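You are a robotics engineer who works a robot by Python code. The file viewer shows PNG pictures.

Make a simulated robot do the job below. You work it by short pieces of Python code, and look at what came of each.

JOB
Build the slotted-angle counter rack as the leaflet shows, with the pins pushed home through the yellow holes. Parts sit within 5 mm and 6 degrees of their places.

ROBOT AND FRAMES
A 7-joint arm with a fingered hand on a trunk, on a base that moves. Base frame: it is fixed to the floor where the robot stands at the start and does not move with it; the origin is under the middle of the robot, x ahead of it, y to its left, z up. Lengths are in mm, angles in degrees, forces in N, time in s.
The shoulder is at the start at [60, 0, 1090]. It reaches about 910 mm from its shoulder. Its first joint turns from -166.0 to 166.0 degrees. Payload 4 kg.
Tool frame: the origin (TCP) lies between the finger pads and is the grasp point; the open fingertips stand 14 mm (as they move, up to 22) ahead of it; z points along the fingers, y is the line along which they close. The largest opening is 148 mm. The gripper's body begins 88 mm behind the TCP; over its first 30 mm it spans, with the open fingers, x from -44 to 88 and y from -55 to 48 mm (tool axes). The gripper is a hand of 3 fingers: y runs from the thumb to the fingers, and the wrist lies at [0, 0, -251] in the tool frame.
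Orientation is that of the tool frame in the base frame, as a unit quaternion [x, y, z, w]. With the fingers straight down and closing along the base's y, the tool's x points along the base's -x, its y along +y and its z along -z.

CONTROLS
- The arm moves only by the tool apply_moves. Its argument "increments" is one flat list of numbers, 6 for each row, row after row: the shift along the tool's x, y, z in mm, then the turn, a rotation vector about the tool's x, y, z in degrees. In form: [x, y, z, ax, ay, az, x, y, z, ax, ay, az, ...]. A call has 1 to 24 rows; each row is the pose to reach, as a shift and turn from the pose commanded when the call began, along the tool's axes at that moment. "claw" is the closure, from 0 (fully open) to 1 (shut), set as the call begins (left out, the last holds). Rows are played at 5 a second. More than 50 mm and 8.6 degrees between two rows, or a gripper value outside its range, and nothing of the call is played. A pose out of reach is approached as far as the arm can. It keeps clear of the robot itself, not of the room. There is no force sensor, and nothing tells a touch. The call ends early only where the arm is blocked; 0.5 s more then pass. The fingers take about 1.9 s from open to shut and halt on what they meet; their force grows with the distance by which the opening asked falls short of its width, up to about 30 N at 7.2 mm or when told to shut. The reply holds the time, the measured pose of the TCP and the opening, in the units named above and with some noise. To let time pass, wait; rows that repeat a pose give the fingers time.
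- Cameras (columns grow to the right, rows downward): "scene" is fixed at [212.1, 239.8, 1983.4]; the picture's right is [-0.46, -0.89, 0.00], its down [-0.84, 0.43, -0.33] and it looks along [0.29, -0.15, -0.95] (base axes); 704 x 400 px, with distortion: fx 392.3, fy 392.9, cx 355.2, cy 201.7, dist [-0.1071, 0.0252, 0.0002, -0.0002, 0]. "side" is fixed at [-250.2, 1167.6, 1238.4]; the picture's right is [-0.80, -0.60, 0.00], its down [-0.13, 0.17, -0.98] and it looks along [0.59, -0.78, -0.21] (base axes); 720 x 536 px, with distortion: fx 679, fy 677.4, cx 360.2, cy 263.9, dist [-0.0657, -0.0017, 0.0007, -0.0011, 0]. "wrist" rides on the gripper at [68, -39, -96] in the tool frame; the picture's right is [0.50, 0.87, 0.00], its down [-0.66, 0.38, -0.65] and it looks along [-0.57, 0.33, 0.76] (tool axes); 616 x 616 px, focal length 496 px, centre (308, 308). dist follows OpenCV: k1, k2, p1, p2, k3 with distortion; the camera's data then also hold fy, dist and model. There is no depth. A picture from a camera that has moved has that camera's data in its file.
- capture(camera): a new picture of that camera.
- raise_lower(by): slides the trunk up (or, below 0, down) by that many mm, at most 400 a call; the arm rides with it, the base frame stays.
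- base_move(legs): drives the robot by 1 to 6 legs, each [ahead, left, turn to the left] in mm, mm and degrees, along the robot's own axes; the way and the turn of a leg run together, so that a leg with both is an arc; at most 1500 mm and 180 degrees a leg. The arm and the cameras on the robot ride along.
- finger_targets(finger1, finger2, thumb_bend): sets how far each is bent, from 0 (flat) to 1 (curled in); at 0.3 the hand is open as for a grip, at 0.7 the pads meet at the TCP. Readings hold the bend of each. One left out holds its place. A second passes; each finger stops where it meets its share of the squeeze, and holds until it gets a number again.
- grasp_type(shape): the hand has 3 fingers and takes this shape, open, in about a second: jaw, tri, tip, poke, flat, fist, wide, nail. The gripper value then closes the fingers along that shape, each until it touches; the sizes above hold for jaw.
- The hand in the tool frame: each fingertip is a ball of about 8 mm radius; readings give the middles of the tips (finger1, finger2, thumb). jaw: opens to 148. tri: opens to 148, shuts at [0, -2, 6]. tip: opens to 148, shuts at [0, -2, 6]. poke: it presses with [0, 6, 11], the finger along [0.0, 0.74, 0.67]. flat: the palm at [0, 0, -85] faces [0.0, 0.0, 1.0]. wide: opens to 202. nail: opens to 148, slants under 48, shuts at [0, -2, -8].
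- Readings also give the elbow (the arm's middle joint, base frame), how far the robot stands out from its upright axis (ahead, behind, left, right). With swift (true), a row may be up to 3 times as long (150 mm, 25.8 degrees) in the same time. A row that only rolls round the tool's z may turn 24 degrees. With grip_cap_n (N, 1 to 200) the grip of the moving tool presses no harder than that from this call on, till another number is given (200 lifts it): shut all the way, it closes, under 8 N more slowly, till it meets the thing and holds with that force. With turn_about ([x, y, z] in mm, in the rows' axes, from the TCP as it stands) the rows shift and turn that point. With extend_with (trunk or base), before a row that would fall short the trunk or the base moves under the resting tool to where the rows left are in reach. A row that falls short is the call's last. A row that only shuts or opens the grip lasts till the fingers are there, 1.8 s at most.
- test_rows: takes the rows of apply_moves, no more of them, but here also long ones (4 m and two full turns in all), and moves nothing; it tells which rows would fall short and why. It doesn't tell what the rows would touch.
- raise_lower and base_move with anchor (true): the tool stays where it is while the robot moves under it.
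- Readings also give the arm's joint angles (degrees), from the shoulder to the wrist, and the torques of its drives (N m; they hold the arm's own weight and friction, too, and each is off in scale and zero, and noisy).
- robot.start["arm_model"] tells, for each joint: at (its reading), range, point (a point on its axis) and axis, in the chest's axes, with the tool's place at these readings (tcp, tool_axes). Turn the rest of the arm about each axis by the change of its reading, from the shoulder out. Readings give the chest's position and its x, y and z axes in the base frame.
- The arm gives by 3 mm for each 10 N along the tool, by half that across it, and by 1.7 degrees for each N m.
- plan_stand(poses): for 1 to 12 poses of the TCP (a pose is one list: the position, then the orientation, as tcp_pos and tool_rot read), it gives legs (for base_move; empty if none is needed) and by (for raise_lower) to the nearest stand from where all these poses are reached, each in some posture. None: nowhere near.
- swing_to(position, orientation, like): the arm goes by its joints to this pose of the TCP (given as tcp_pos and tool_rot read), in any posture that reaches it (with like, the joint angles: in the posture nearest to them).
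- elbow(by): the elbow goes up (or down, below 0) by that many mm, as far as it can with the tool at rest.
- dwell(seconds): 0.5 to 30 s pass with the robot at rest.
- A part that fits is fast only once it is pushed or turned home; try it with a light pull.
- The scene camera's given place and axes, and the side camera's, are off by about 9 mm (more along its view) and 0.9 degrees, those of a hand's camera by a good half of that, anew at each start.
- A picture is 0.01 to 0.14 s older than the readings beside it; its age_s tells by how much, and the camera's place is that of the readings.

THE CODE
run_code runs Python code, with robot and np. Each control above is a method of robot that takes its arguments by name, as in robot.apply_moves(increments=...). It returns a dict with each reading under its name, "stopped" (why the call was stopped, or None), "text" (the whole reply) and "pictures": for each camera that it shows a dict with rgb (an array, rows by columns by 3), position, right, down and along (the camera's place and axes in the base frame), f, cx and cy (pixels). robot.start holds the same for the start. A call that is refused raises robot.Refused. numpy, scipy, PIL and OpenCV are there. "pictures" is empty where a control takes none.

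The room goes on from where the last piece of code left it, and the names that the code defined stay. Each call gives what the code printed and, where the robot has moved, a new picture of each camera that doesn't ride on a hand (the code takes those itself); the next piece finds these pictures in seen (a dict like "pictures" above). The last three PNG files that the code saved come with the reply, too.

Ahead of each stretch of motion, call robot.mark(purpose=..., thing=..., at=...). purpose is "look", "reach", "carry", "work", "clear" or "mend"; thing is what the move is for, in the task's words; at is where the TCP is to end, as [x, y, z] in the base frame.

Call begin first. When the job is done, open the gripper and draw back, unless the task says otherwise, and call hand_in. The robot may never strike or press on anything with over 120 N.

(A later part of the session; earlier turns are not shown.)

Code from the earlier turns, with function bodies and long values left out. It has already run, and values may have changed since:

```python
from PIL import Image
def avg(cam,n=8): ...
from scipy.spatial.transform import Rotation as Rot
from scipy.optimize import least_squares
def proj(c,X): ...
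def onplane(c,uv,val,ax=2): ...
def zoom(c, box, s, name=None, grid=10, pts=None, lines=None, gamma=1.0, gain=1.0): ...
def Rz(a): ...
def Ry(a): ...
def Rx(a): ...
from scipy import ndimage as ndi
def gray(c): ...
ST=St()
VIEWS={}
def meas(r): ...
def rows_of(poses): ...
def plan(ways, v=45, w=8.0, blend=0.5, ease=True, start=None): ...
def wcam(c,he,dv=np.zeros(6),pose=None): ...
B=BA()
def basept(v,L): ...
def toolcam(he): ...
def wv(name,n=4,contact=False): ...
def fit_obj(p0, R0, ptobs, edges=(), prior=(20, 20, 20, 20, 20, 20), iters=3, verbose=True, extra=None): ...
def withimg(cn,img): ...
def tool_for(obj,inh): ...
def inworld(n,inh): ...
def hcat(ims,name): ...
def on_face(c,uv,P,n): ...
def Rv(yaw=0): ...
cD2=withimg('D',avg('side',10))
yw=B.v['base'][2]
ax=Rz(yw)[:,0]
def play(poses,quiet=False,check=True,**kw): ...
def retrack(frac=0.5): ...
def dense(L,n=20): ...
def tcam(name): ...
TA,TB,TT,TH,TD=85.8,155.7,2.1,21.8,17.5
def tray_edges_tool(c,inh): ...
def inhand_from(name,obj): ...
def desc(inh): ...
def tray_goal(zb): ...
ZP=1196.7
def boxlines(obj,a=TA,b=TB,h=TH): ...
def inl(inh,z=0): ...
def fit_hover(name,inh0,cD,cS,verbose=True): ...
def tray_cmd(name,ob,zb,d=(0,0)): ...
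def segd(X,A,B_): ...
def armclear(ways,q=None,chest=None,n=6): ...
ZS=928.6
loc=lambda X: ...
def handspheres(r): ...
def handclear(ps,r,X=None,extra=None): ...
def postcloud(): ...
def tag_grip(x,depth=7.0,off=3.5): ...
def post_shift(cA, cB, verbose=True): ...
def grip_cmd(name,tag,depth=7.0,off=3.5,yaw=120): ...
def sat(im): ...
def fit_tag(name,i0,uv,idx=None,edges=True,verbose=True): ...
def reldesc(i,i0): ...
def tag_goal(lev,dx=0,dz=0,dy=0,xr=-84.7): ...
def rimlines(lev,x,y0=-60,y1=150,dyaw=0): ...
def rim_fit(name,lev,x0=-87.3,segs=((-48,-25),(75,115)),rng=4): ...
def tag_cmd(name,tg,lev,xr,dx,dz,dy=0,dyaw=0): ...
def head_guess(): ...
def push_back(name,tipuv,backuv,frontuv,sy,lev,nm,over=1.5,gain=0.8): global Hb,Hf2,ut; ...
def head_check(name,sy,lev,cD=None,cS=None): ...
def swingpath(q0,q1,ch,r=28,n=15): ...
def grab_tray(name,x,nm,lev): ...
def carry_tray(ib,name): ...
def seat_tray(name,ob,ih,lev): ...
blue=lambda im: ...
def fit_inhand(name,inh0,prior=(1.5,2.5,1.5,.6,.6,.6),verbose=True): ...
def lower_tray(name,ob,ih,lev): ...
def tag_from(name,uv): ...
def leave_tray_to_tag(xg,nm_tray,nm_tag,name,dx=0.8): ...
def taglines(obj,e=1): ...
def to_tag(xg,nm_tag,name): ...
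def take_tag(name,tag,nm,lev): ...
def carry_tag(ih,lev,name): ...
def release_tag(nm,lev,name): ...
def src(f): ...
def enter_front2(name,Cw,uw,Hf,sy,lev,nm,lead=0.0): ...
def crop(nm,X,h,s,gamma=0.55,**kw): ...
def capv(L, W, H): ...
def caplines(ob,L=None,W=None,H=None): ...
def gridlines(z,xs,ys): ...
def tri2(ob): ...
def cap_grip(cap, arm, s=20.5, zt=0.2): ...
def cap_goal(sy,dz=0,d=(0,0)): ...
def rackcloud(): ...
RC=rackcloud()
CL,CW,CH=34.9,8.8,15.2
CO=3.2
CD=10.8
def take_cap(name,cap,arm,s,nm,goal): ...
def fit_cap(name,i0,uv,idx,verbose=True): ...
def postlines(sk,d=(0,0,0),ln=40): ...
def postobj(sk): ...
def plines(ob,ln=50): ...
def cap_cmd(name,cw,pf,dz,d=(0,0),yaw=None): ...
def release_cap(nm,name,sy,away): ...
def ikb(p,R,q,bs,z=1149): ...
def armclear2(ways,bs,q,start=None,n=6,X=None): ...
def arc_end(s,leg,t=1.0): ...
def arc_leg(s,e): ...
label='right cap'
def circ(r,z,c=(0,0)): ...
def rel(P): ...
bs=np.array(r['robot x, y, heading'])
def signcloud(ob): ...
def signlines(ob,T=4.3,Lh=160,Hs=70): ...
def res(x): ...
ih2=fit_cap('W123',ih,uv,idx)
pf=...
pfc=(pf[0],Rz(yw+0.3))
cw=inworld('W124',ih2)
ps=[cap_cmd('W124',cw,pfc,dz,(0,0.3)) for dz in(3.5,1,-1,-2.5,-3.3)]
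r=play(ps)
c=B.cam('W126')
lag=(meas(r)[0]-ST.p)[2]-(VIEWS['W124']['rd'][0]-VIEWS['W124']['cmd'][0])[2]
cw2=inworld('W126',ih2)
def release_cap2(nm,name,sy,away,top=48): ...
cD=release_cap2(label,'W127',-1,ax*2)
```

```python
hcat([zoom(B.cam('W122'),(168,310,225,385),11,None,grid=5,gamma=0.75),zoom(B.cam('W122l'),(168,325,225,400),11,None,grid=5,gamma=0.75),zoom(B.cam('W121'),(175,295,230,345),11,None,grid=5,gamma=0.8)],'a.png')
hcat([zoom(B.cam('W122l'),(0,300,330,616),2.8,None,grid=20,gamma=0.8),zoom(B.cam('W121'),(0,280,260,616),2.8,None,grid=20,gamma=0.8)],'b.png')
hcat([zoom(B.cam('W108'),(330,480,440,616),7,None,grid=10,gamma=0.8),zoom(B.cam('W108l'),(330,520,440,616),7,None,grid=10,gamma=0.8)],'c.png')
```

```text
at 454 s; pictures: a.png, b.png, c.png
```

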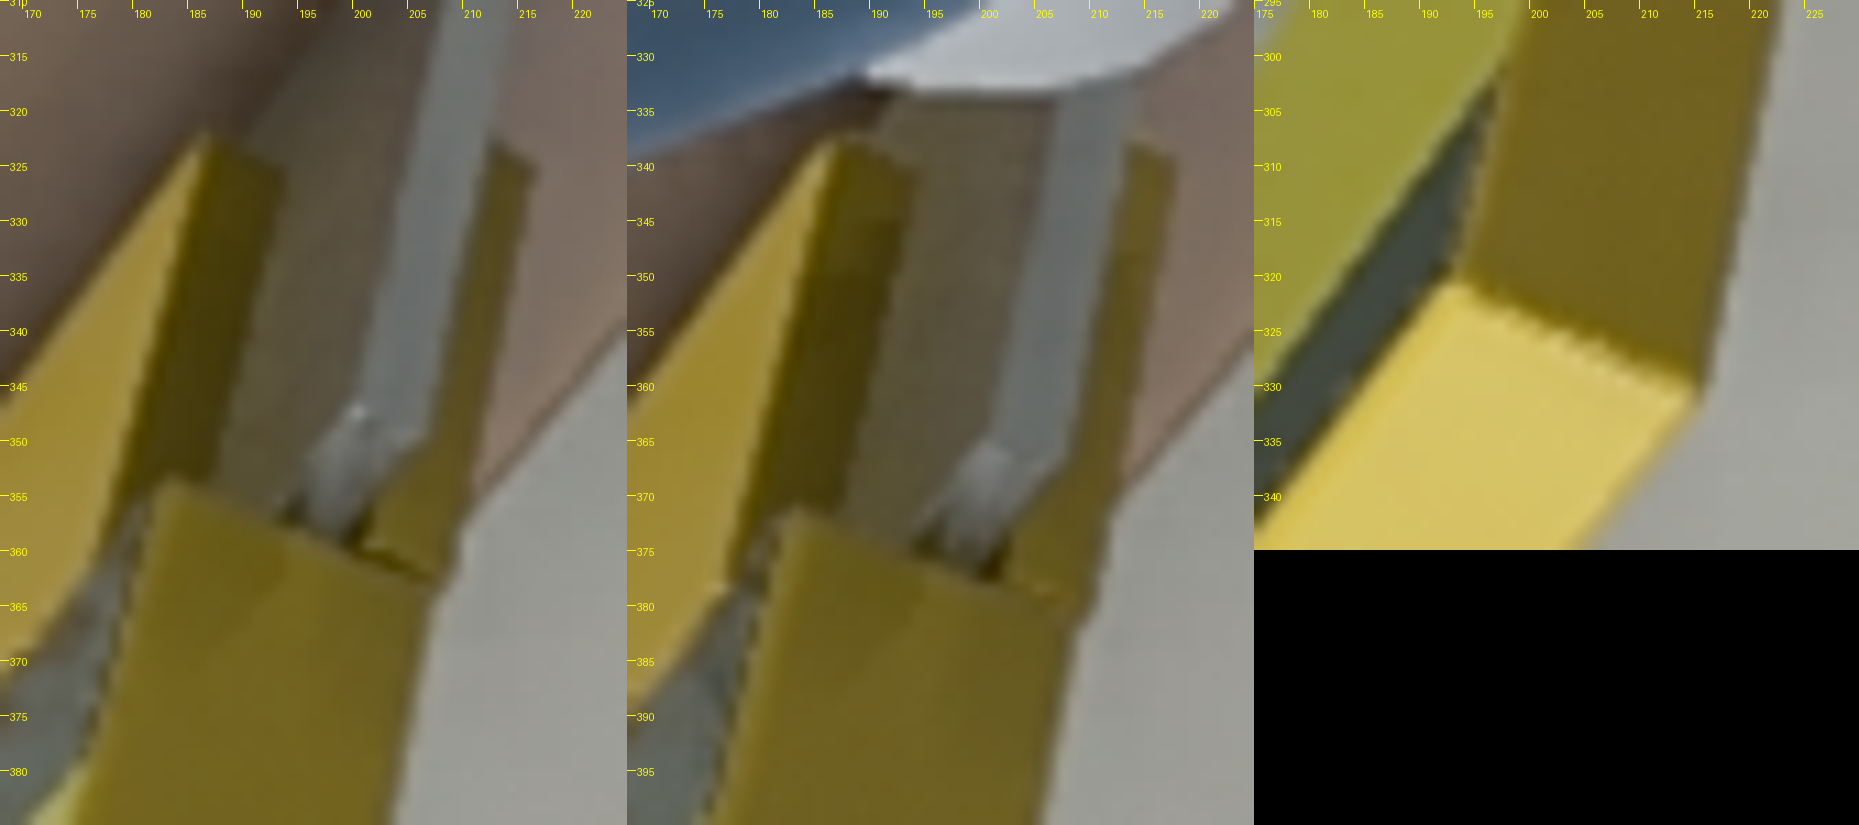

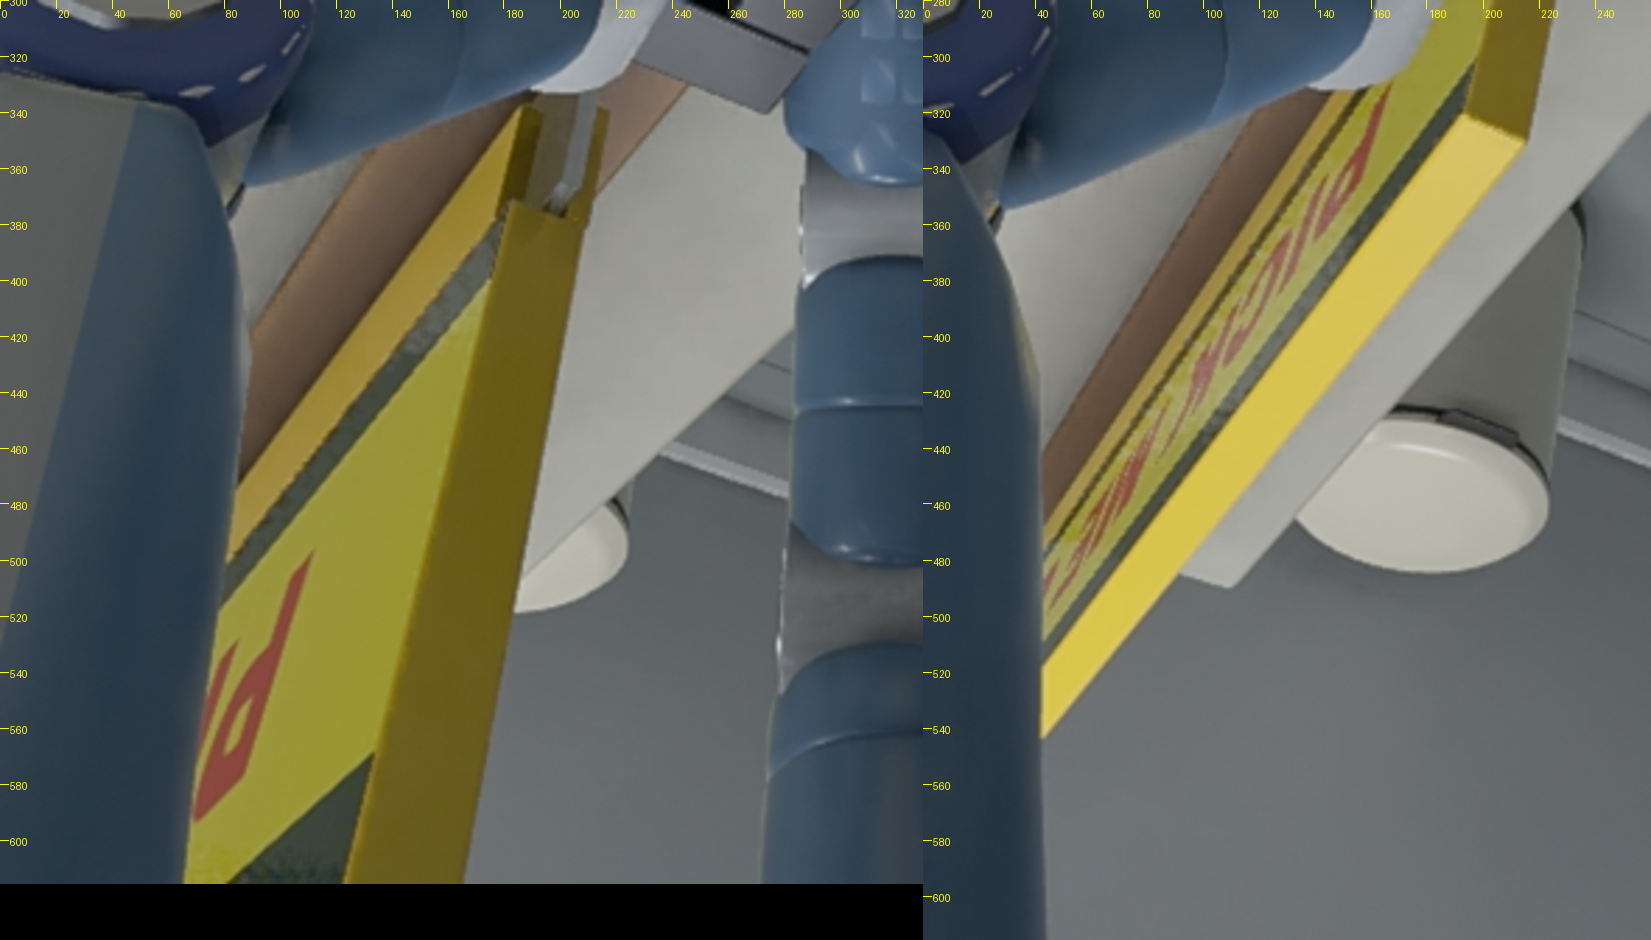

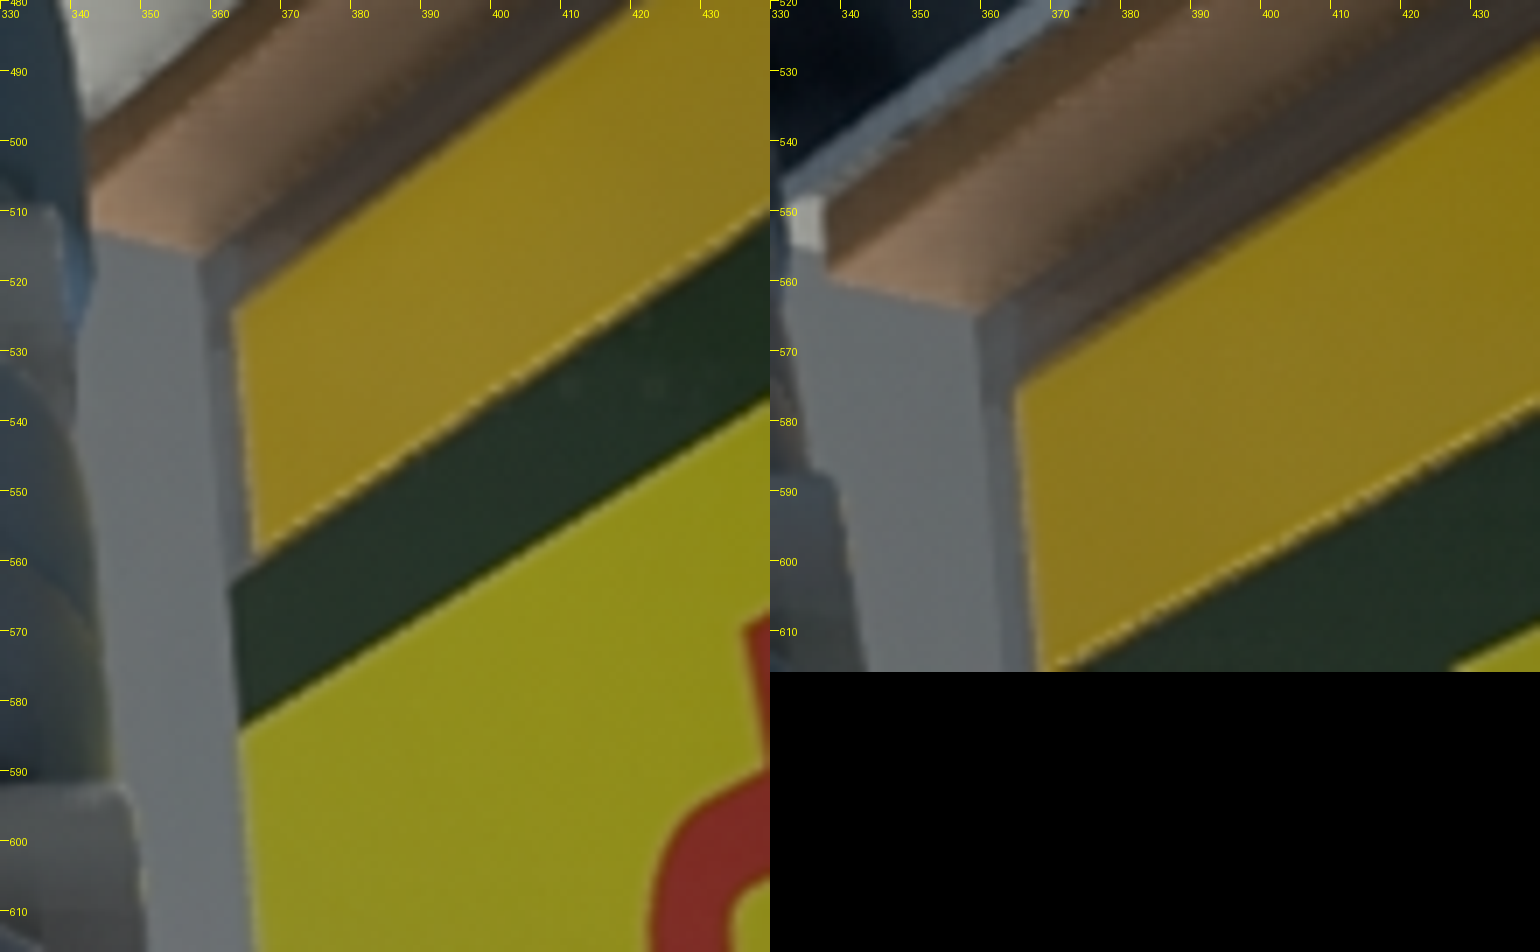

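```python
SN=['T','Lh','Hs','xf0','xf1','Lf','hf','xb1','hb']
def spt(k,g):
    T,Lh,Hs,xf0,xf1,Lf,hf,xb1,hb=g; s=1 if k[-1]=='L' else -1; k=k[:-1]
    return np.array({'tF':(-T,s*Lh,0),'tB':(T,s*Lh,0),'bF':(-T,s*Lh,-Hs),'bB':(T,s*Lh,-Hs),'fF':(xf0,s*Lf,-Hs-hf),'fI':(xf1,s*Lf,-Hs-hf),'ft':(xf0,s*Lf,-Hs),'kB':(xb1,s*Lh,-Hs-hb),'kt':(xb1,s*Lh,-Hs)}[k])
SO={'W57':{'tFL':(508,266.5),'tBL':(515.7,270.5),'tFR':(344.3,432.3),'tBR':(350,435),'fFL':(481.8,223.5)},
'W19':{'tFL':(408,555),'tBL':(415.7,557),'fFL':(379.6,494.3)},
'W107':{'tFR':(394.1,334.5),'tBR':(401.3,337.6),'fFR':(385.5,280.5)},
'W58':{'tFL':(565.2,91.5),'tBL':(574.8,98),'fFL':(520.7,63.3),'bFL':(532.7,65.3),'ftL':(528.7,69.5)},
'W121':{'tFL':(192.8,320.3),'tBL':(216,330.8)},
'W122':{'bFL':(182,353),'bBL':(207.8,363),'fFL':(186.3,321.8),'fIL':(194.2,325.6),'kBL':(216.8,325.3),'ftL':(176.4,360.5)},
'W122l':{'bFL':(182.4,370.7),'bBL':(209,380.5),'fFL':(186.5,337),'fIL':(194.6,340.8),'kBL':(218,339.6),'ftL':(176.7,378.7)},
'W108':{'fFR':(363,524.3),'ftR':(366.4,559.5),'bFR':(362.5,564.3)},
'W108l':{'fFR':(365,575.5)},'W59':{'fFR':(343,384),'ftR':(344.3,404.7)}}
names=list(SO)
def res(x,det=False):
    p,R=x[:3],Rz(x[3])@Ry(x[4]); g=x[5:14]; o=[x[14:]/np.tile([.8]*3+[.15]*3,len(names)),[x[4]/1.0]]
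    for j,n in enumerate(names):
        c=wcam(VIEWS[n],B.v['he'],B.v.get('v'+n,np.zeros(6))+x[14+6*j:20+6*j])
        e=proj(c,p+np.array([spt(k,g) for k in SO[n]])@R.T)-np.array(list(SO[n].values())); o.append(e.ravel()/0.4)
        if det: print(n,e.round(1).tolist())
    return np.concatenate(o)
x0=np.r_[850,-243,955.5,2.1,0, 4.3,160,70,-4.5,-1.8,156,16,4.5,16,np.zeros(6*len(names))]
r_=least_squares(res,x0,loss='soft_l1'); res(r_.x,True); sd=np.sqrt(np.diag(np.linalg.inv(r_.jac.T@r_.jac)))
print(r_.x[:5],sd[:5]); print({k:(round(v,2),round(s,2)) for k,v,s in zip(SN,r_.x[5:14],sd[5:14])})
SG=r_.x[5:14].copy(); sign0=(r_.x[:3].copy(),Rz(r_.x[3])@Ry(r_.x[4]))
c=wcam(VIEWS['W122'],B.v['he'],r_.x[14+6*5:20+6*5])
for nm,uv in[('back lip inner top',(200.8,359.8)),('slot front',(193,357.3))]:
    P=on_face(c,uv,sign0[0]+sign0[1]@[0,SG[1],0],sign0[1][:,1]); print(nm,sign0[1].T@(P-sign0[0]))
for nm,uv in[('rail front',(200.5,347.5)),('rail back',(206.8,350))]:
    P=onplane(c,uv,sign0[0][2]-SG[2]); print(nm,sign0[1].T@(P-sign0[0]))
```

```text
W57 [[0.5, 0.2], [-0.3, -0.3], [0.0, 0.2], [0.1, -0.7], [-0.1, 0.3]]
W19 [[0.4, 0.1], [-0.1, -0.1], [-0.2, 0.0]]
W107 [[-0.0, 0.0], [-0.1, 0.0], [0.2, -0.1]]
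W58 [[0.2, 0.3], [-0.2, -0.1], [0.4, 0.0], [-0.2, -0.7], [-0.1, 0.3]]
W121 [[-0.1, -0.1], [0.1, 0.1]]
W122 [[0.3, -0.3], [-0.1, 0.5], [-0.1, 0.1], [-0.0, -0.1], [-0.1, -0.2], [0.0, 0.1]]
W122l [[0.0, -0.1], [0.0, 0.8], [-0.0, -0.1], [0.2, -0.4], [0.1, 0.2], [-0.3, -0.1]]
W108 [[0.2, 0.2], [0.2, 0.2], [-0.6, -1.5]]
W108l [[0.0, 0.0]]
W59 [[-0.2, 0.5], [0.2, -0.3]]
[ 850.49 -244.2   953.38    1.67    0.41] [0.77 1.   0.88 0.15 0.25]
{'T': (np.float64(4.64), np.float64(0.06)), 'Lh': (np.float64(159.82), np.float64(0.54)), 'Hs': (np.float64(68.57), np.float64(0.46)), 'xf0': (np.float64(-4.6), np.float64(0.13)), 'xf1': (np.float64(-1.43), np.float64(0.17)), 'Lf': (np.float64(155.26), np.float64(0.54)), 'hf': (np.float64(18.9), np.float64(0.2)), 'xb1': (np.float64(5.3), np.float64(0.17)), 'hb': (np.float64(19.16), np.float64(0.27))}
back lip inner top [  2.02 159.82 -68.9 ]
slot front [ -0.78 159.82 -68.56]
rail front [ -0.84 165.37 -68.58]
rail back [  1.38 165.48 -68.56]
at 454 s; pictures: none, as the robot has not moved
```

```python
ST_,SL,SH,SLIP,SLF,SXC=4.55,160.,68.8,19.,155.4,0.25
sign0=(np.array([850.4,-244.0,954.0]),Rz(1.7))
def sign_grip(ob,tilt,depth=9.0,dy=-1.0):
    R=ob[1]@Rx(tilt)@Rv(0); tipc=ob[0]+ob[1]@[3.5,dy,-depth]; return tipc-R[:,2]*6,R
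def sign_goal(dz=0,d=(0,0),yaw=0,roll=0):
    P=basept(B.v,[88.9-SXC+d[0],d[1],0])[0]; P[2]=ZP+SH+dz; return P,Rz(yw+yaw)@Rx(roll)
tc=toolcam(B.v['he'])
for tilt in(20,25,30,35,40):
    pg,Rg=sign_grip(sign0,tilt); i_=(Rg.T@(sign0[0]-pg),Rg.T@sign0[1])
    pts=[[-ST_,-SLF,-SH-SLIP],[-ST_,SLF,-SH-SLIP],[-ST_,-SL,-SH],[-ST_,SL,-SH]]+[[-1,s*132,-SH-SLIP-h] for h in(4,45) for s in(-1,1)]
    pl,Rl=tool_for(sign_goal(SLIP+45),i_); q,e,P=ikb(pl,Rl,np.array([0,30,0,60,0,70,90.]),bs)
    print(tilt,proj(tc,i_[0]+np.array(pts)@i_[1].T).round().tolist(),'q',q.round(),round(e,1))
Image.fromarray(B.cam('W111')['rgb']).save('a.png')
```

```text
20 [[112.0, 488.0], [487.0, -287.0], [100.0, 527.0], [534.0, -358.0], [139.0, 447.0], [448.0, -184.0], [149.0, 398.0], [403.0, -132.0]] q [-8. 40.  0. 26. -2. 94. 96.] 26.0
25 [[101.0, 521.0], [454.0, -232.0], [89.0, 562.0], [494.0, -295.0], [130.0, 475.0], [421.0, -143.0], [139.0, 426.0], [380.0, -92.0]] q [-8. 45. -0. 16. -2. 94. 96.] 0.8
30 [[90.0, 555.0], [424.0, -183.0], [78.0, 600.0], [460.0, -239.0], [121.0, 505.0], [398.0, -105.0], [129.0, 455.0], [359.0, -55.0]] q [-9. 32. -1. 42. -3. 77. 96.] 0.0
35 [[79.0, 593.0], [399.0, -139.0], [66.0, 641.0], [430.0, -190.0], [111.0, 537.0], [377.0, -70.0], [118.0, 486.0], [340.0, -21.0]] q [-10.  25.  -2.  54.  -3.  65.  97.] 0.0
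40 [[67.0, 634.0], [376.0, -99.0], [54.0, 686.0], [404.0, -146.0], [102.0, 570.0], [357.0, -37.0], [108.0, 519.0], [322.0, 11.0]] q [-10.  21.  -2.  64.  -4.  56.  98.] 0.0
at 454 s; pictures: a.png
```

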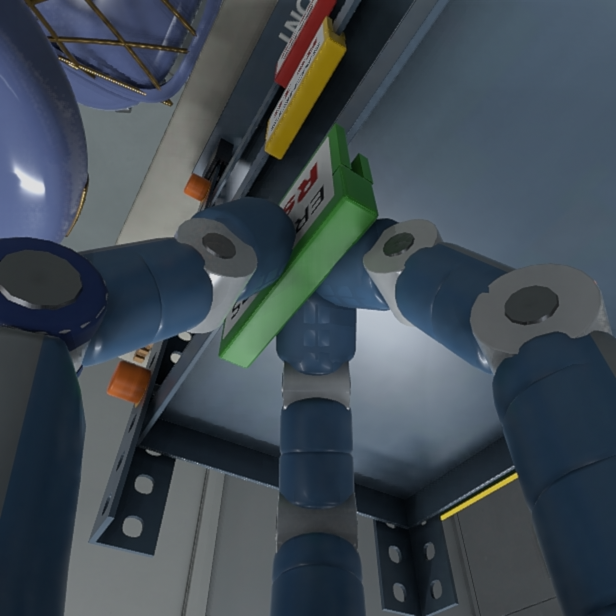

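```python
def rimlines(lev=2,d=(0,0),yaw=0):
    g=tray_goal(ZS+100*lev); R=Rz(yaw)@g[1]; P=g[0]+Rz(yw)@[d[0],d[1],0]
    return [P+np.array([[s*(TA-t),u*(TB-t),0] for s,u in[(1,1),(1,-1),(-1,-1),(-1,1),(1,1)]])@R.T for t in(0,TT)]
for nm in VIEWS:
    if nm[1:].rstrip('gils').isdigit() and int(nm[1:].rstrip('gils'))>=110:
        c=B.cam(nm); o=[]
        for sk in((1,1),(1,-1)):
            X=postobj(sk)[0]-[0,0,20]; dz=(X-c['position'])@np.array(c['along']); uv=proj(c,X)[0]
            if dz>30 and (uv>-10).all() and (uv<626).all(): o.append((sk,uv.round().tolist(),round(dz)))
        if o: print(nm,o)
L=lambda sk:plines(postobj(sk),46)+dense(rimlines()) if False else plines(postobj(sk),46)+rimlines()
hcat([crop('W119',postobj((1,1))[0]-[10,10,25],75,5.5,gamma=0.7,lines=L((1,1))),crop('W114',postobj((1,-1))[0]-[10,-10,25],75,5.5,gamma=0.7,lines=L((1,-1)))],'a.png')
zoom(B.cam('W120'),(140,400,400,616),5,'b.png',gamma=0.7,lines=L((1,1))+L((1,-1)))
```

```text
W111 [((1, -1), [416.0, 578.0], 285)]
W112 [((1, -1), [411.0, 607.0], 271)]
W114 [((1, -1), [409.0, 557.0], 296)]
W116 [((1, 1), [144.0, 450.0], 241)]
W117 [((1, 1), [141.0, 477.0], 231)]
W118 [((1, 1), [135.0, 491.0], 225)]
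W119 [((1, 1), [163.0, 400.0], 264)]
W120 [((1, 1), [160.0, 621.0], 495), ((1, -1), [322.0, 475.0], 308)]
at 454 s; pictures: a.png, b.png
```

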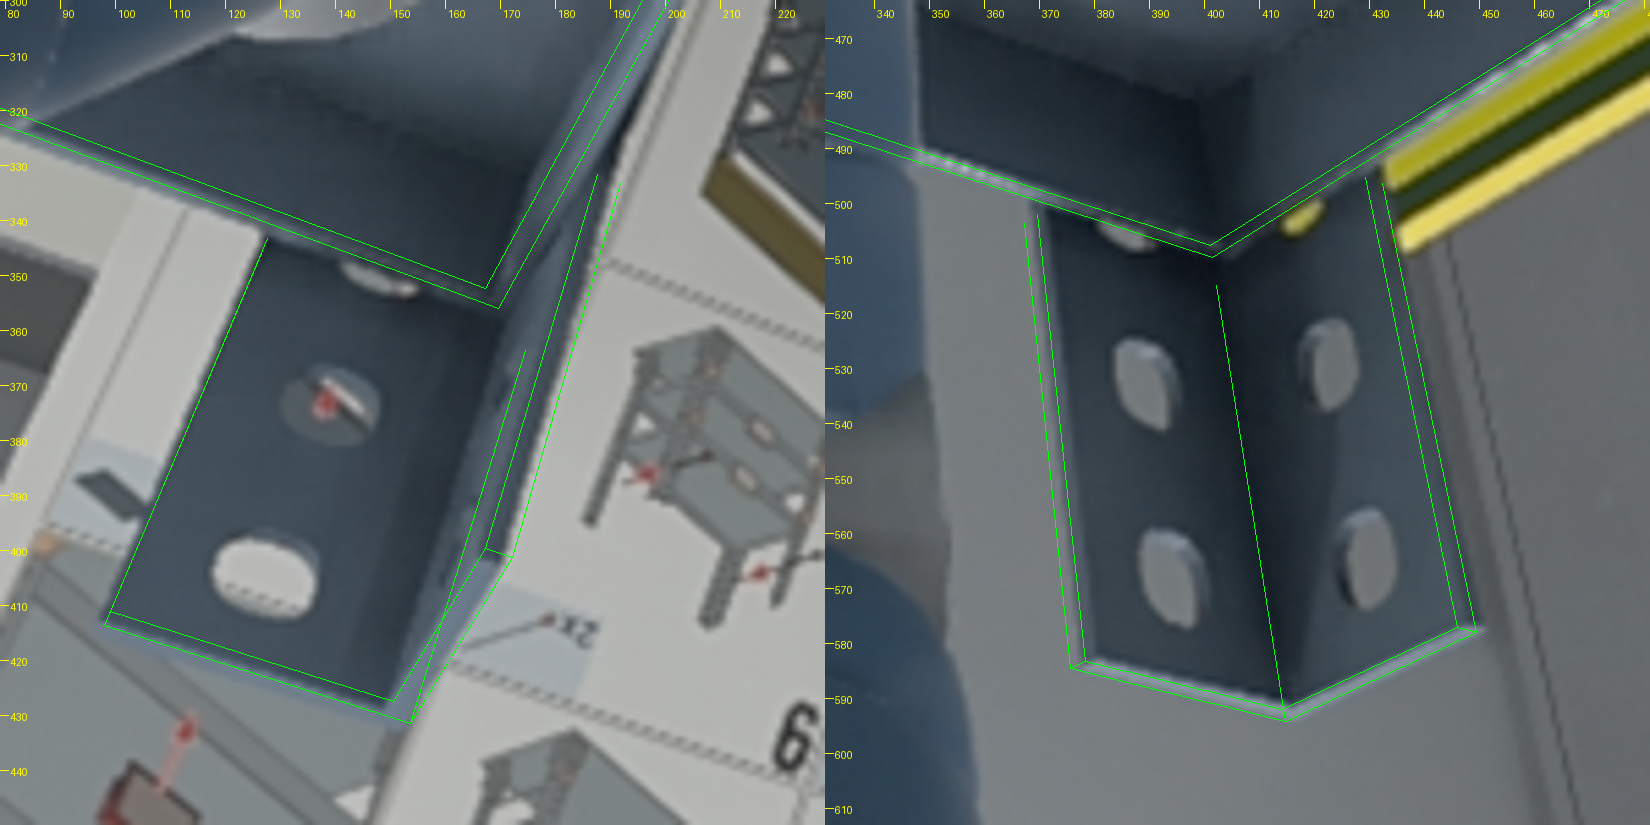

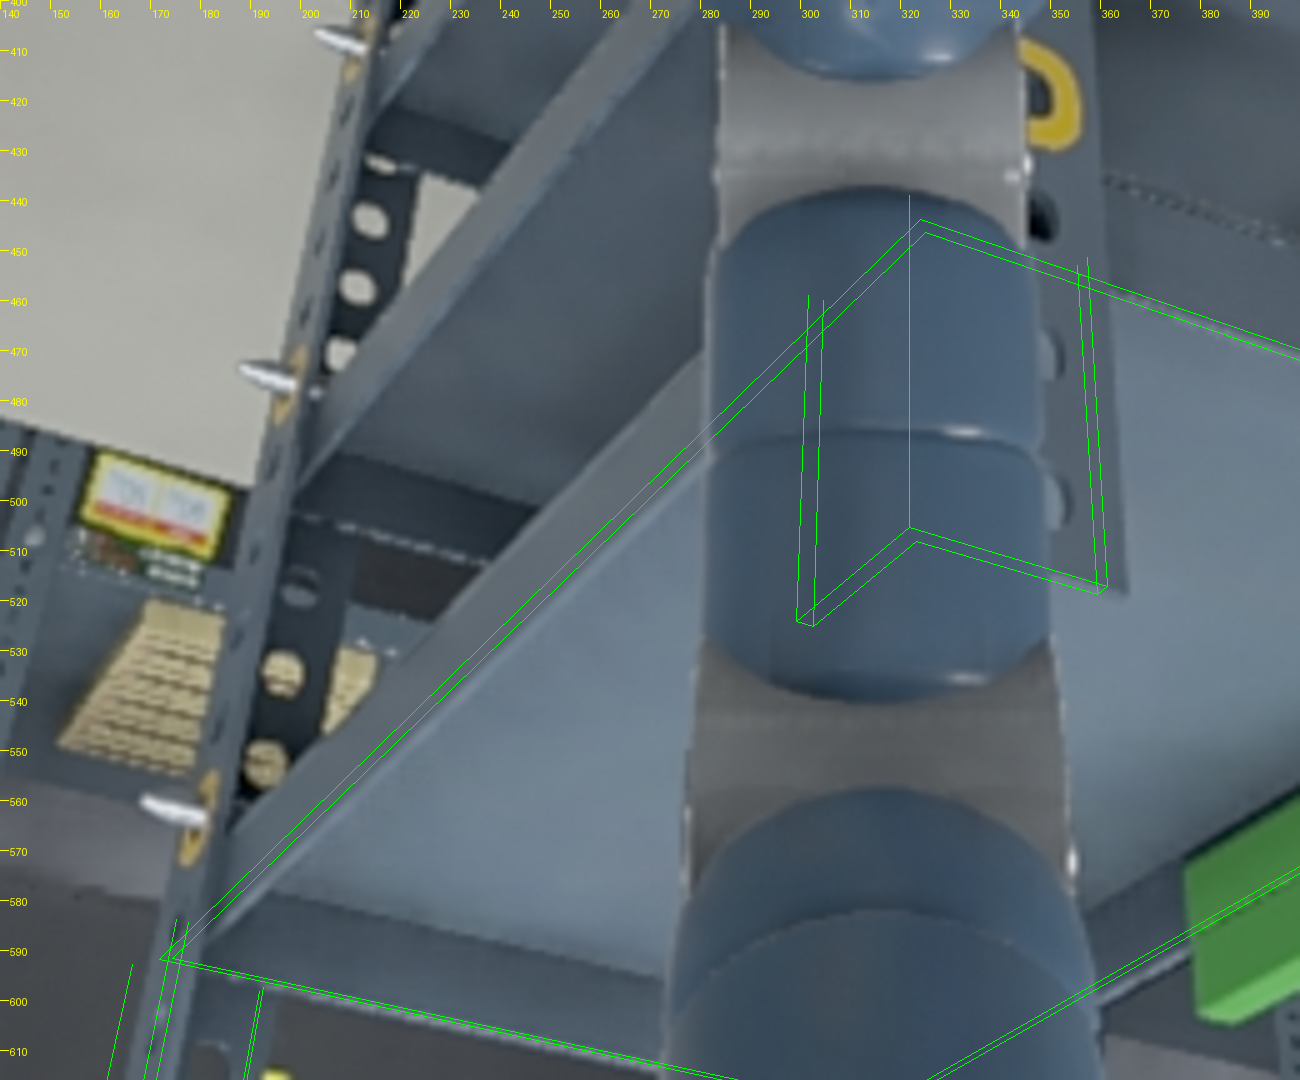

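```python
o0=basept(B.v,[0,0,0])[0]*[1,1,0]
def loc(P): return (np.atleast_2d(P)-o0)@Rz(yw)
def wor(L): return np.atleast_2d(L)@Rz(yw).T+o0
def xprofile(c,z,y0,y1,x0,x1,step=0.1,n=30,chan=None):
    xs=np.arange(x0,x1,step); g=gray(c) if chan is None else chan(c['f32']); out=[]
    for y in np.linspace(y0,y1,n):
        uv=proj(c,wor(np.c_[xs,y+0*xs,z+0*xs])); out.append(ndi.map_coordinates(g,[uv[:,1]-.5,uv[:,0]-.5],order=1,mode='nearest'))
    return xs,np.mean(out,0)
def xedges(c,z,y0,y1,x0,x1,k=3,sm=3,**kw):
    xs,p=xprofile(c,z,y0,y1,x0,x1,**kw); d=ndi.gaussian_filter1d(p,sm,order=1)*10; a=np.abs(d)
    pk=[i for i in range(1,len(a)-1) if a[i]>a[i-1] and a[i]>=a[i+1]]; pk=sorted(sorted(pk,key=lambda i:-a[i])[:k])
    return [(round(xs[i],2),round(d[i],1)) for i in pk]
ZR=ZS+200+TH
for nm in('W116','W117','W118','W119'):
    c=B.cam(nm); print(nm,'L flange top',xedges(c,ZP,135,152,82,97),'rim',xedges(c,ZR,112,128,78,93),xedges(c,ZR,135,150,78,93))
for nm in('W111','W114'):
    c=B.cam(nm); print(nm,'R flange top',xedges(c,ZP,-152,-135,82,97),'rim',xedges(c,ZR,-125,-100,78,93),xedges(c,ZR,-150,-135,78,93))
c=B.cam('W120'); print('W120 rim',[xedges(c,ZR,y,y+25,78,98) for y in(-80,-20,40,100)])
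```

```text
W116 L flange top [(np.float64(88.7), np.float32(22.8)), (np.float64(91.4), np.float32(-6.5)), (np.float64(95.8), np.float32(3.6))] rim [(np.float64(85.1), np.float32(8.9)), (np.float64(87.3), np.float32(20.6)), (np.float64(90.8), np.float32(-2.6))] [(np.float64(84.3), np.float32(9.4)), (np.float64(86.8), np.float32(7.8)), (np.float64(88.8), np.float32(-10.3))]
W117 L flange top [(np.float64(88.5), np.float32(21.0)), (np.float64(91.0), np.float32(7.8)), (np.float64(95.8), np.float32(17.3))] rim [(np.float64(84.8), np.float32(4.0)), (np.float64(87.2), np.float32(7.1)), (np.float64(89.2), np.float32(-2.3))] [(np.float64(84.4), np.float32(9.5)), (np.float64(85.7), np.float32(-7.0)), (np.float64(89.3), np.float32(-8.7))]
W118 L flange top [(np.float64(89.4), np.float32(17.1)), (np.float64(91.9), np.float32(23.7)), (np.float64(94.0), np.float32(-2.6))] rim [(np.float64(79.0), np.float32(0.9)), (np.float64(82.6), np.float32(-0.9)), (np.float64(84.9), np.float32(-0.9))] [(np.float64(85.2), np.float32(10.0)), (np.float64(87.9), np.float32(32.6)), (np.float64(90.3), np.float32(-31.9))]
W119 L flange top [(np.float64(89.5), np.float32(30.0)), (np.float64(92.0), np.float32(4.3)), (np.float64(95.2), np.float32(-1.9))] rim [(np.float64(85.1), np.float32(29.4)), (np.float64(87.3), np.float32(43.3)), (np.float64(89.1), np.float32(-2.3))] [(np.float64(84.5), np.float32(9.1)), (np.float64(87.1), np.float32(14.8)), (np.float64(89.3), np.float32(-18.1))]
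W111 R flange top [(np.float64(82.6), np.float32(1.9)), (np.float64(89.8), np.float32(33.9)), (np.float64(92.5), np.float32(-17.2))] rim [(np.float64(86.1), np.float32(49.0)), (np.float64(88.7), np.float32(-48.8)), (np.float64(92.2), np.float32(72.9))] [(np.float64(85.6), np.float32(5.9)), (np.float64(90.6), np.float32(-8.1)), (np.float64(92.5), np.float32(3.5))]
W114 R flange top [(np.float64(82.8), np.float32(1.9)), (np.float64(88.0), np.float32(34.1)), (np.float64(90.6), np.float32(-16.5))] rim [(np.float64(84.8), np.float32(48.9)), (np.float64(88.5), np.float32(-9.9)), (np.float64(92.4), np.float32(-42.9))] [(np.float64(84.4), np.float32(4.4)), (np.float64(86.9), np.float32(13.0)), (np.float64(89.5), np.float32(-15.2))]
W120 rim [[(np.float64(80.2), np.float32(9.0)), (np.float64(82.4), np.float32(-16.1)), (np.float64(96.3), np.float32(-24.6))], [(np.float64(80.1), np.float32(5.9)), (np.float64(82.4), np.float32(-15.1)), (np.float64(96.2), np.float32(-6.5))], [(np.float64(79.9), np.float32(5.1)), (np.float64(82.2), np.float32(-13.1)), (np.float64(95.9), np.float32(-14.1))], [(np.float64(79.8), np.float32(21.2)), (np.float64(82.3), np.float32(-17.7)), (np.float64(97.1), np.float32(9.3))]]
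at 454 s; pictures: none, as the robot has not moved
```

```python
label='PICK ME UP sign'; TILT=28
pg,Rg=sign_grip(sign0,TILT)
robot.mark(purpose='reach',thing=label,at=list(np.round(pg)))
retrack(0.5)
ways=[((450,-195,1245),Rx(6)@Rv(-68)),((640,-250,1200),Rx(16)@Rv(-35)),(pg+[-12,-6,130],Rg),(pg+[0,0,44],Rg)]
armclear2(ways,bs,np.array(ST.last['joint angles']))
SC=signcloud(sign0)
ps=plan(ways,v=42,w=7,blend=0.5); hc=handclear(ps,29,X=np.r_[RC,SC]); print(len(ps),hc); assert min(h[0] for h in hc)>12
print('at the grip',handclear([(pg,Rg)],29,X=SC),handclear([(pg,Rg)],12,X=SC))
r=play(ps,claw=0.79); print(r['fingertips'],r['elbow'])
wv('W128',n=6); c=B.cam('W128')
def signlines(ob,lips=True):
    V=ob[0]+np.array([[x,y,z] for z in(0,-SH) for x,y in[(-ST_,SL),(ST_,SL),(ST_,-SL),(-ST_,-SL)]])@ob[1].T
    F=ob[0]+np.array([[-ST_,SLF,-SH],[-ST_,SLF,-SH-SLIP],[-ST_,-SLF,-SH-SLIP],[-ST_,-SLF,-SH]])@ob[1].T
    return [V[[0,1,2,3,0]],V[[0,4,7,3]],V[[1,5,4]],V[[2,6,7]],F]
zoom(c,(0,0,616,616),1.9,'a.png',grid=50,lines=dense(signlines(sign0)),gamma=0.8)
```

```text
[ 450. -195. 1245.] q [ -84.   39. -101.   87.   40.   93.  145.] ik 0.0 upper/fore [383. 288.]
[ 640. -250. 1200.] q [ -89.   37. -126.  118.   41.   75.   77.] ik 0.0 upper/fore [459. 311.]
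[ 842. -254. 1080.] q [-20.  10. -72. 127.  50.  43.   2.] ik 0.0 upper/fore [436. 337.]
[ 854. -248.  994.] q [  5.  23. -49. 130.  73.  41. -22.] ik 0.0 upper/fore [414. 386.]
17 [(32, 10), (43, 10), (68, 10), (69, 10), (65, 10), (74, 10), (90, 11), (113, 11), (135, 13), (156, 13), (183, 13), (169, 5), (136, 5), (107, 5), (73, 5), (35, 5), (17, 5)]
at the grip [(5, 5)] [(-5, 10)]
t=457.7 stop=None tcp=[ 855.6 -249.4  993.9] err=[ 1.59 -1.69 -0.4 ] rot_err=[-0.16  0.08 -0.01] w=43.2 q=[ -88.  -22. -131.  130.   15.   17.   27.]
[[24.9, 15.2, 5.1], [-24.7, 15.1, 6.5], [0.1, -28.5, 5.7]] [756.9, -567.6, 1451.1]
settled after 3 captures 1.9
Traceback (most recent call last):
  File "code236", line 16, in <module>
    zoom(c,(0,0,616,616),1.9,'a.png',grid=50,lines=dense(signlines(sign0)),gamma=0.8)
                                                   ~~~~~^^^^^^^^^^^^^^^^^^
  File "code115", line 11, in dense
    def dense(L,n=20): return np.concatenate([np.linspace(a,b,n) for a,b in zip(L[:-1],L[1:])])
                                              ~~~~~~~~~~~^^^^^^^
ValueError: operands could not be broadcast together with shapes (4,3) (5,3)
at 458 s; pictures: scene, side
```

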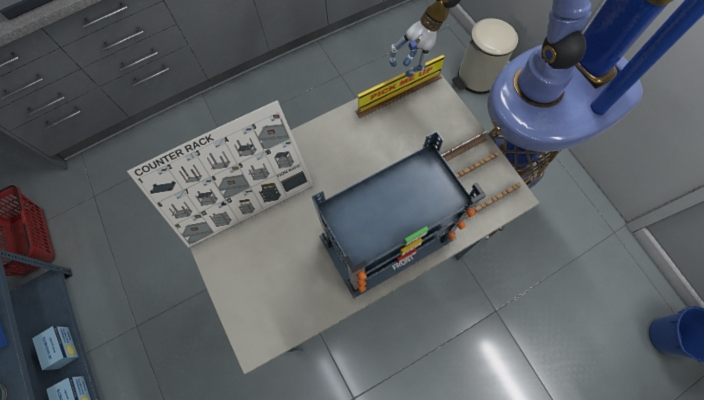

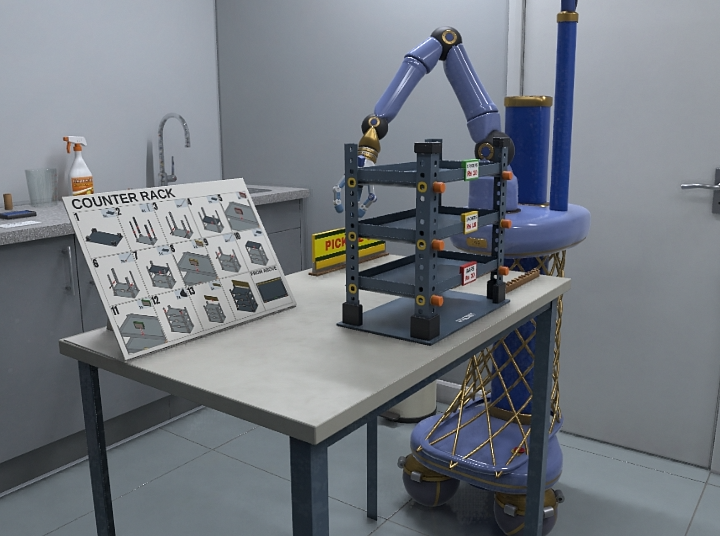

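```python
DL=lambda Ls:[dense(l) for l in Ls]
zoom(c,(0,0,616,616),1.9,'a.png',grid=50,lines=DL(signlines(sign0)),gamma=0.8)
i_=(Rg.T@(sign0[0]-pg),Rg.T@sign0[1])
ph,Rh=tool_for(sign_goal(SLIP+8),i_); print(ph)
def carry_ways(pg,Rg,ph,Rh): return [(pg+[0,0,40],Rg),(np.array([800,-215,1120.]),Rg),(np.array([690,-100,1305.]),Rh),(ph+[45,-12,24],Rh),(ph+[0,0,10],Rh),(ph,Rh)]
ps=[(pg,Rg)]+plan(carry_ways(pg,Rg,ph,Rh),v=40,w=5,start=(pg,Rg))+[(ph-[0,0,28],Rh)]
print(len(ps),robot.test_rows(increments=rows_of(ps))['text'])
armclear2([(pg,Rg)]+carry_ways(pg,Rg,ph,Rh),bs,np.array(ST.last['joint angles']))
```

```text
[ 524.19   37.32 1288.8 ]
20 every row is in reach
fingertips at the last pose, as now bent (base frame): [[538.0, 62.0, 1268.0], [540.0, 18.0, 1243.0], [495.0, 39.0, 1255.0]]
[ 854. -248.  950.] q [ -79.  -40. -118.  131.  -58.   15.   91.] ik 0.0 upper/fore [478. 412.]
[ 854. -248.  990.] q [ -70.  -45. -103.  130.  -58.   27.   93.] ik 0.0 upper/fore [478. 412.]
[ 800. -215. 1120.] q [-61. -30. -81. 123. -29.  39.  82.] ik 0.0 upper/fore [478. 378.]
[ 690. -100. 1305.] q [-99. -18. -94.  84. -19.  66.  92.] ik 0.0 upper/fore [470. 360.]
[ 569.   25. 1313.] q [-153.  -45.  -98.   49.  -61.   88.  113.] ik 0.0 upper/fore [343. 301.]
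[ 524.   37. 1299.] q [-160.  -48.  -97.   46.  -67.   89.  117.] ik 0.0 upper/fore [310. 273.]
[ 524.   37. 1289.] q [-158.  -48.  -97.   50.  -66.   87.  119.] ik 0.0 upper/fore [311. 270.]
at 458 s; pictures: scene, side, a.png
```

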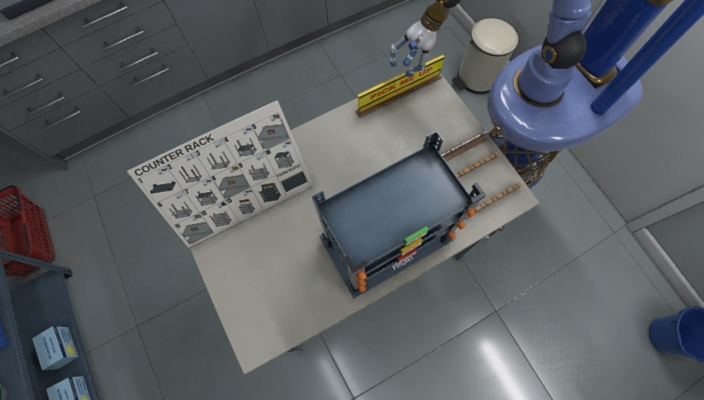

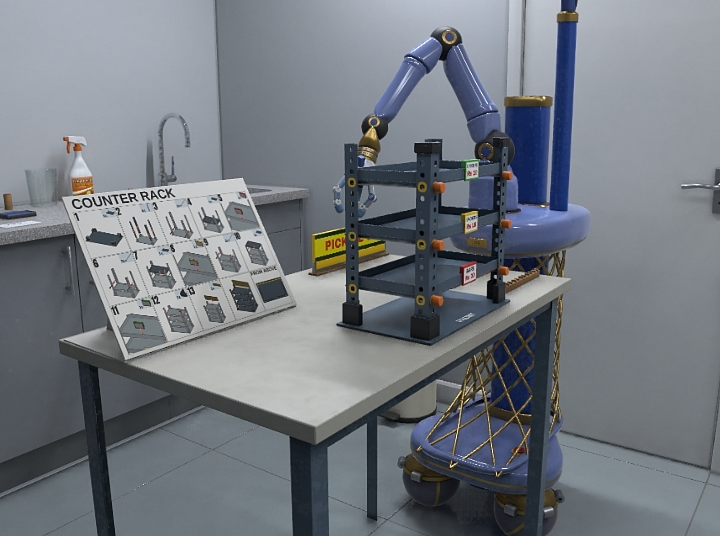

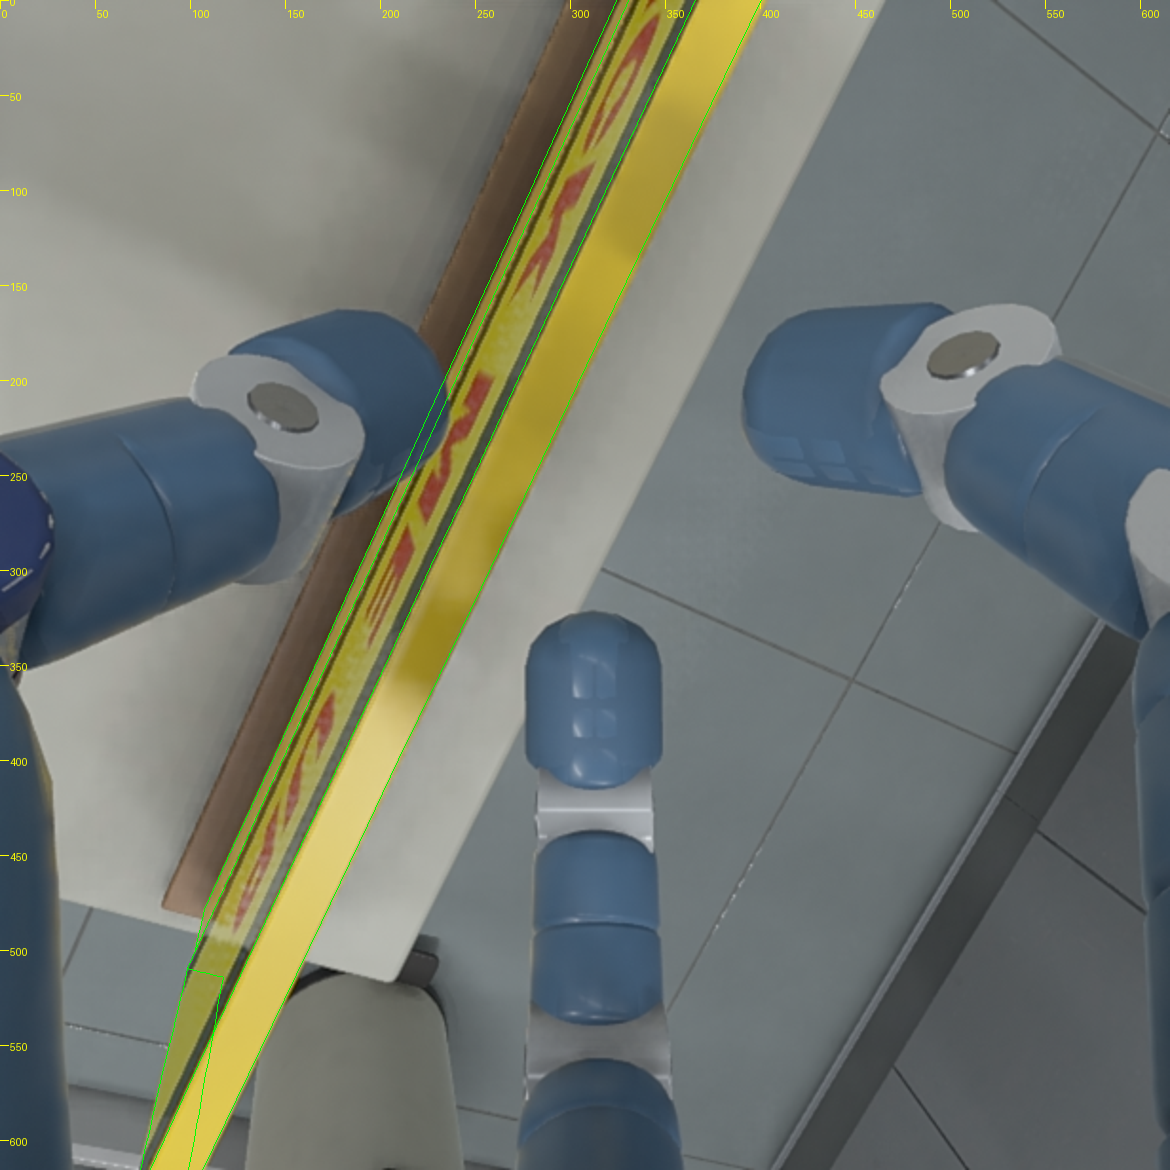

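```python
base_ps=[(pg,Rg)]+plan(carry_ways(pg,Rg,ph,Rh),v=45,w=5,start=(pg,Rg))
for nm,ex in[('roll+',[tool_for(sign_goal(SLIP+z,roll=3),i_) for z in(12,0,-18)]),('roll-',[tool_for(sign_goal(SLIP+z,roll=-3),i_) for z in(12,0,-18)]),('yaw',[tool_for(sign_goal(SLIP+8,yaw=y),i_) for y in(4,-4,0)]),('up',[(ph+[0,0,z],Rh) for z in(-28,10,30)])]:
    print(nm,robot.test_rows(increments=rows_of(base_ps+ex))['text'].split('\n')[0])
yel=lambda im:(im[...,0]+im[...,1])/2-im[...,2]
def sign_edges(c,segs,rng=3):
    E=[]
    for y0,y1 in segs['tB']: E.append((c,[ST_,y0,0],[ST_,y1,0],12,rng,0.4,{'chan':yel}))
    for y0,y1 in segs['tF']: E.append((c,[-ST_,y0,0],[-ST_,y1,0],12,rng,0.4,{'chan':lambda im:im[...,0]}))
    for y0,y1 in segs['lip']: E.append((c,[-ST_,y0,-SH-SLIP],[-ST_,y1,-SH-SLIP],12,min(rng,2),0.4,{'chan':yel,'ming':1.0}))
    return E
E=sign_edges(c,{'tB':[(70,0),(0,-150)],'tF':[(70,0),(0,-150)],'lip':[(110,40),(-40,-150)]})+[(c,[-ST_,-SL,-60],[-ST_,-SL,-15],8,3,0.5,{'chan':yel,'ming':1.0})]
s1=fit_obj(sign0[0],sign0[1],[],E,prior=(3,3,1.0,.3,.5,.5)); print(s1[0]-sign0[0],Rot.from_matrix(s1[1]@sign0[1].T).as_rotvec(degrees=True))
hcat([zoom(c,(65,440,165,616),6,None,grid=10,lines=DL(signlines(s1)),gamma=0.8),zoom(c,(290,0,410,176),6,None,grid=10,lines=DL(signlines(s1)),gamma=0.8)],'a.png')
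```

```text
roll+ every row is in reach
roll- every row is in reach
yaw every row is in reach
up every row is in reach
edge 12 mean 0.04 max 0.25
edge 11 mean 0.07 max 0.51
edge 11 mean -0.01 max 0.25
edge 11 mean -0.08 max 0.25
edge 9 mean 0.01 max 0.14
edge 12 mean -0.03 max 0.13
edge 8 mean 0.02 max 0.74
sd [0.15 1.05 0.58 0.21 0.05 0.04]
[-0.14  1.92  2.49] [-0.04 -0.18 -0.18]
at 458 s; pictures: scene, side, a.png
```

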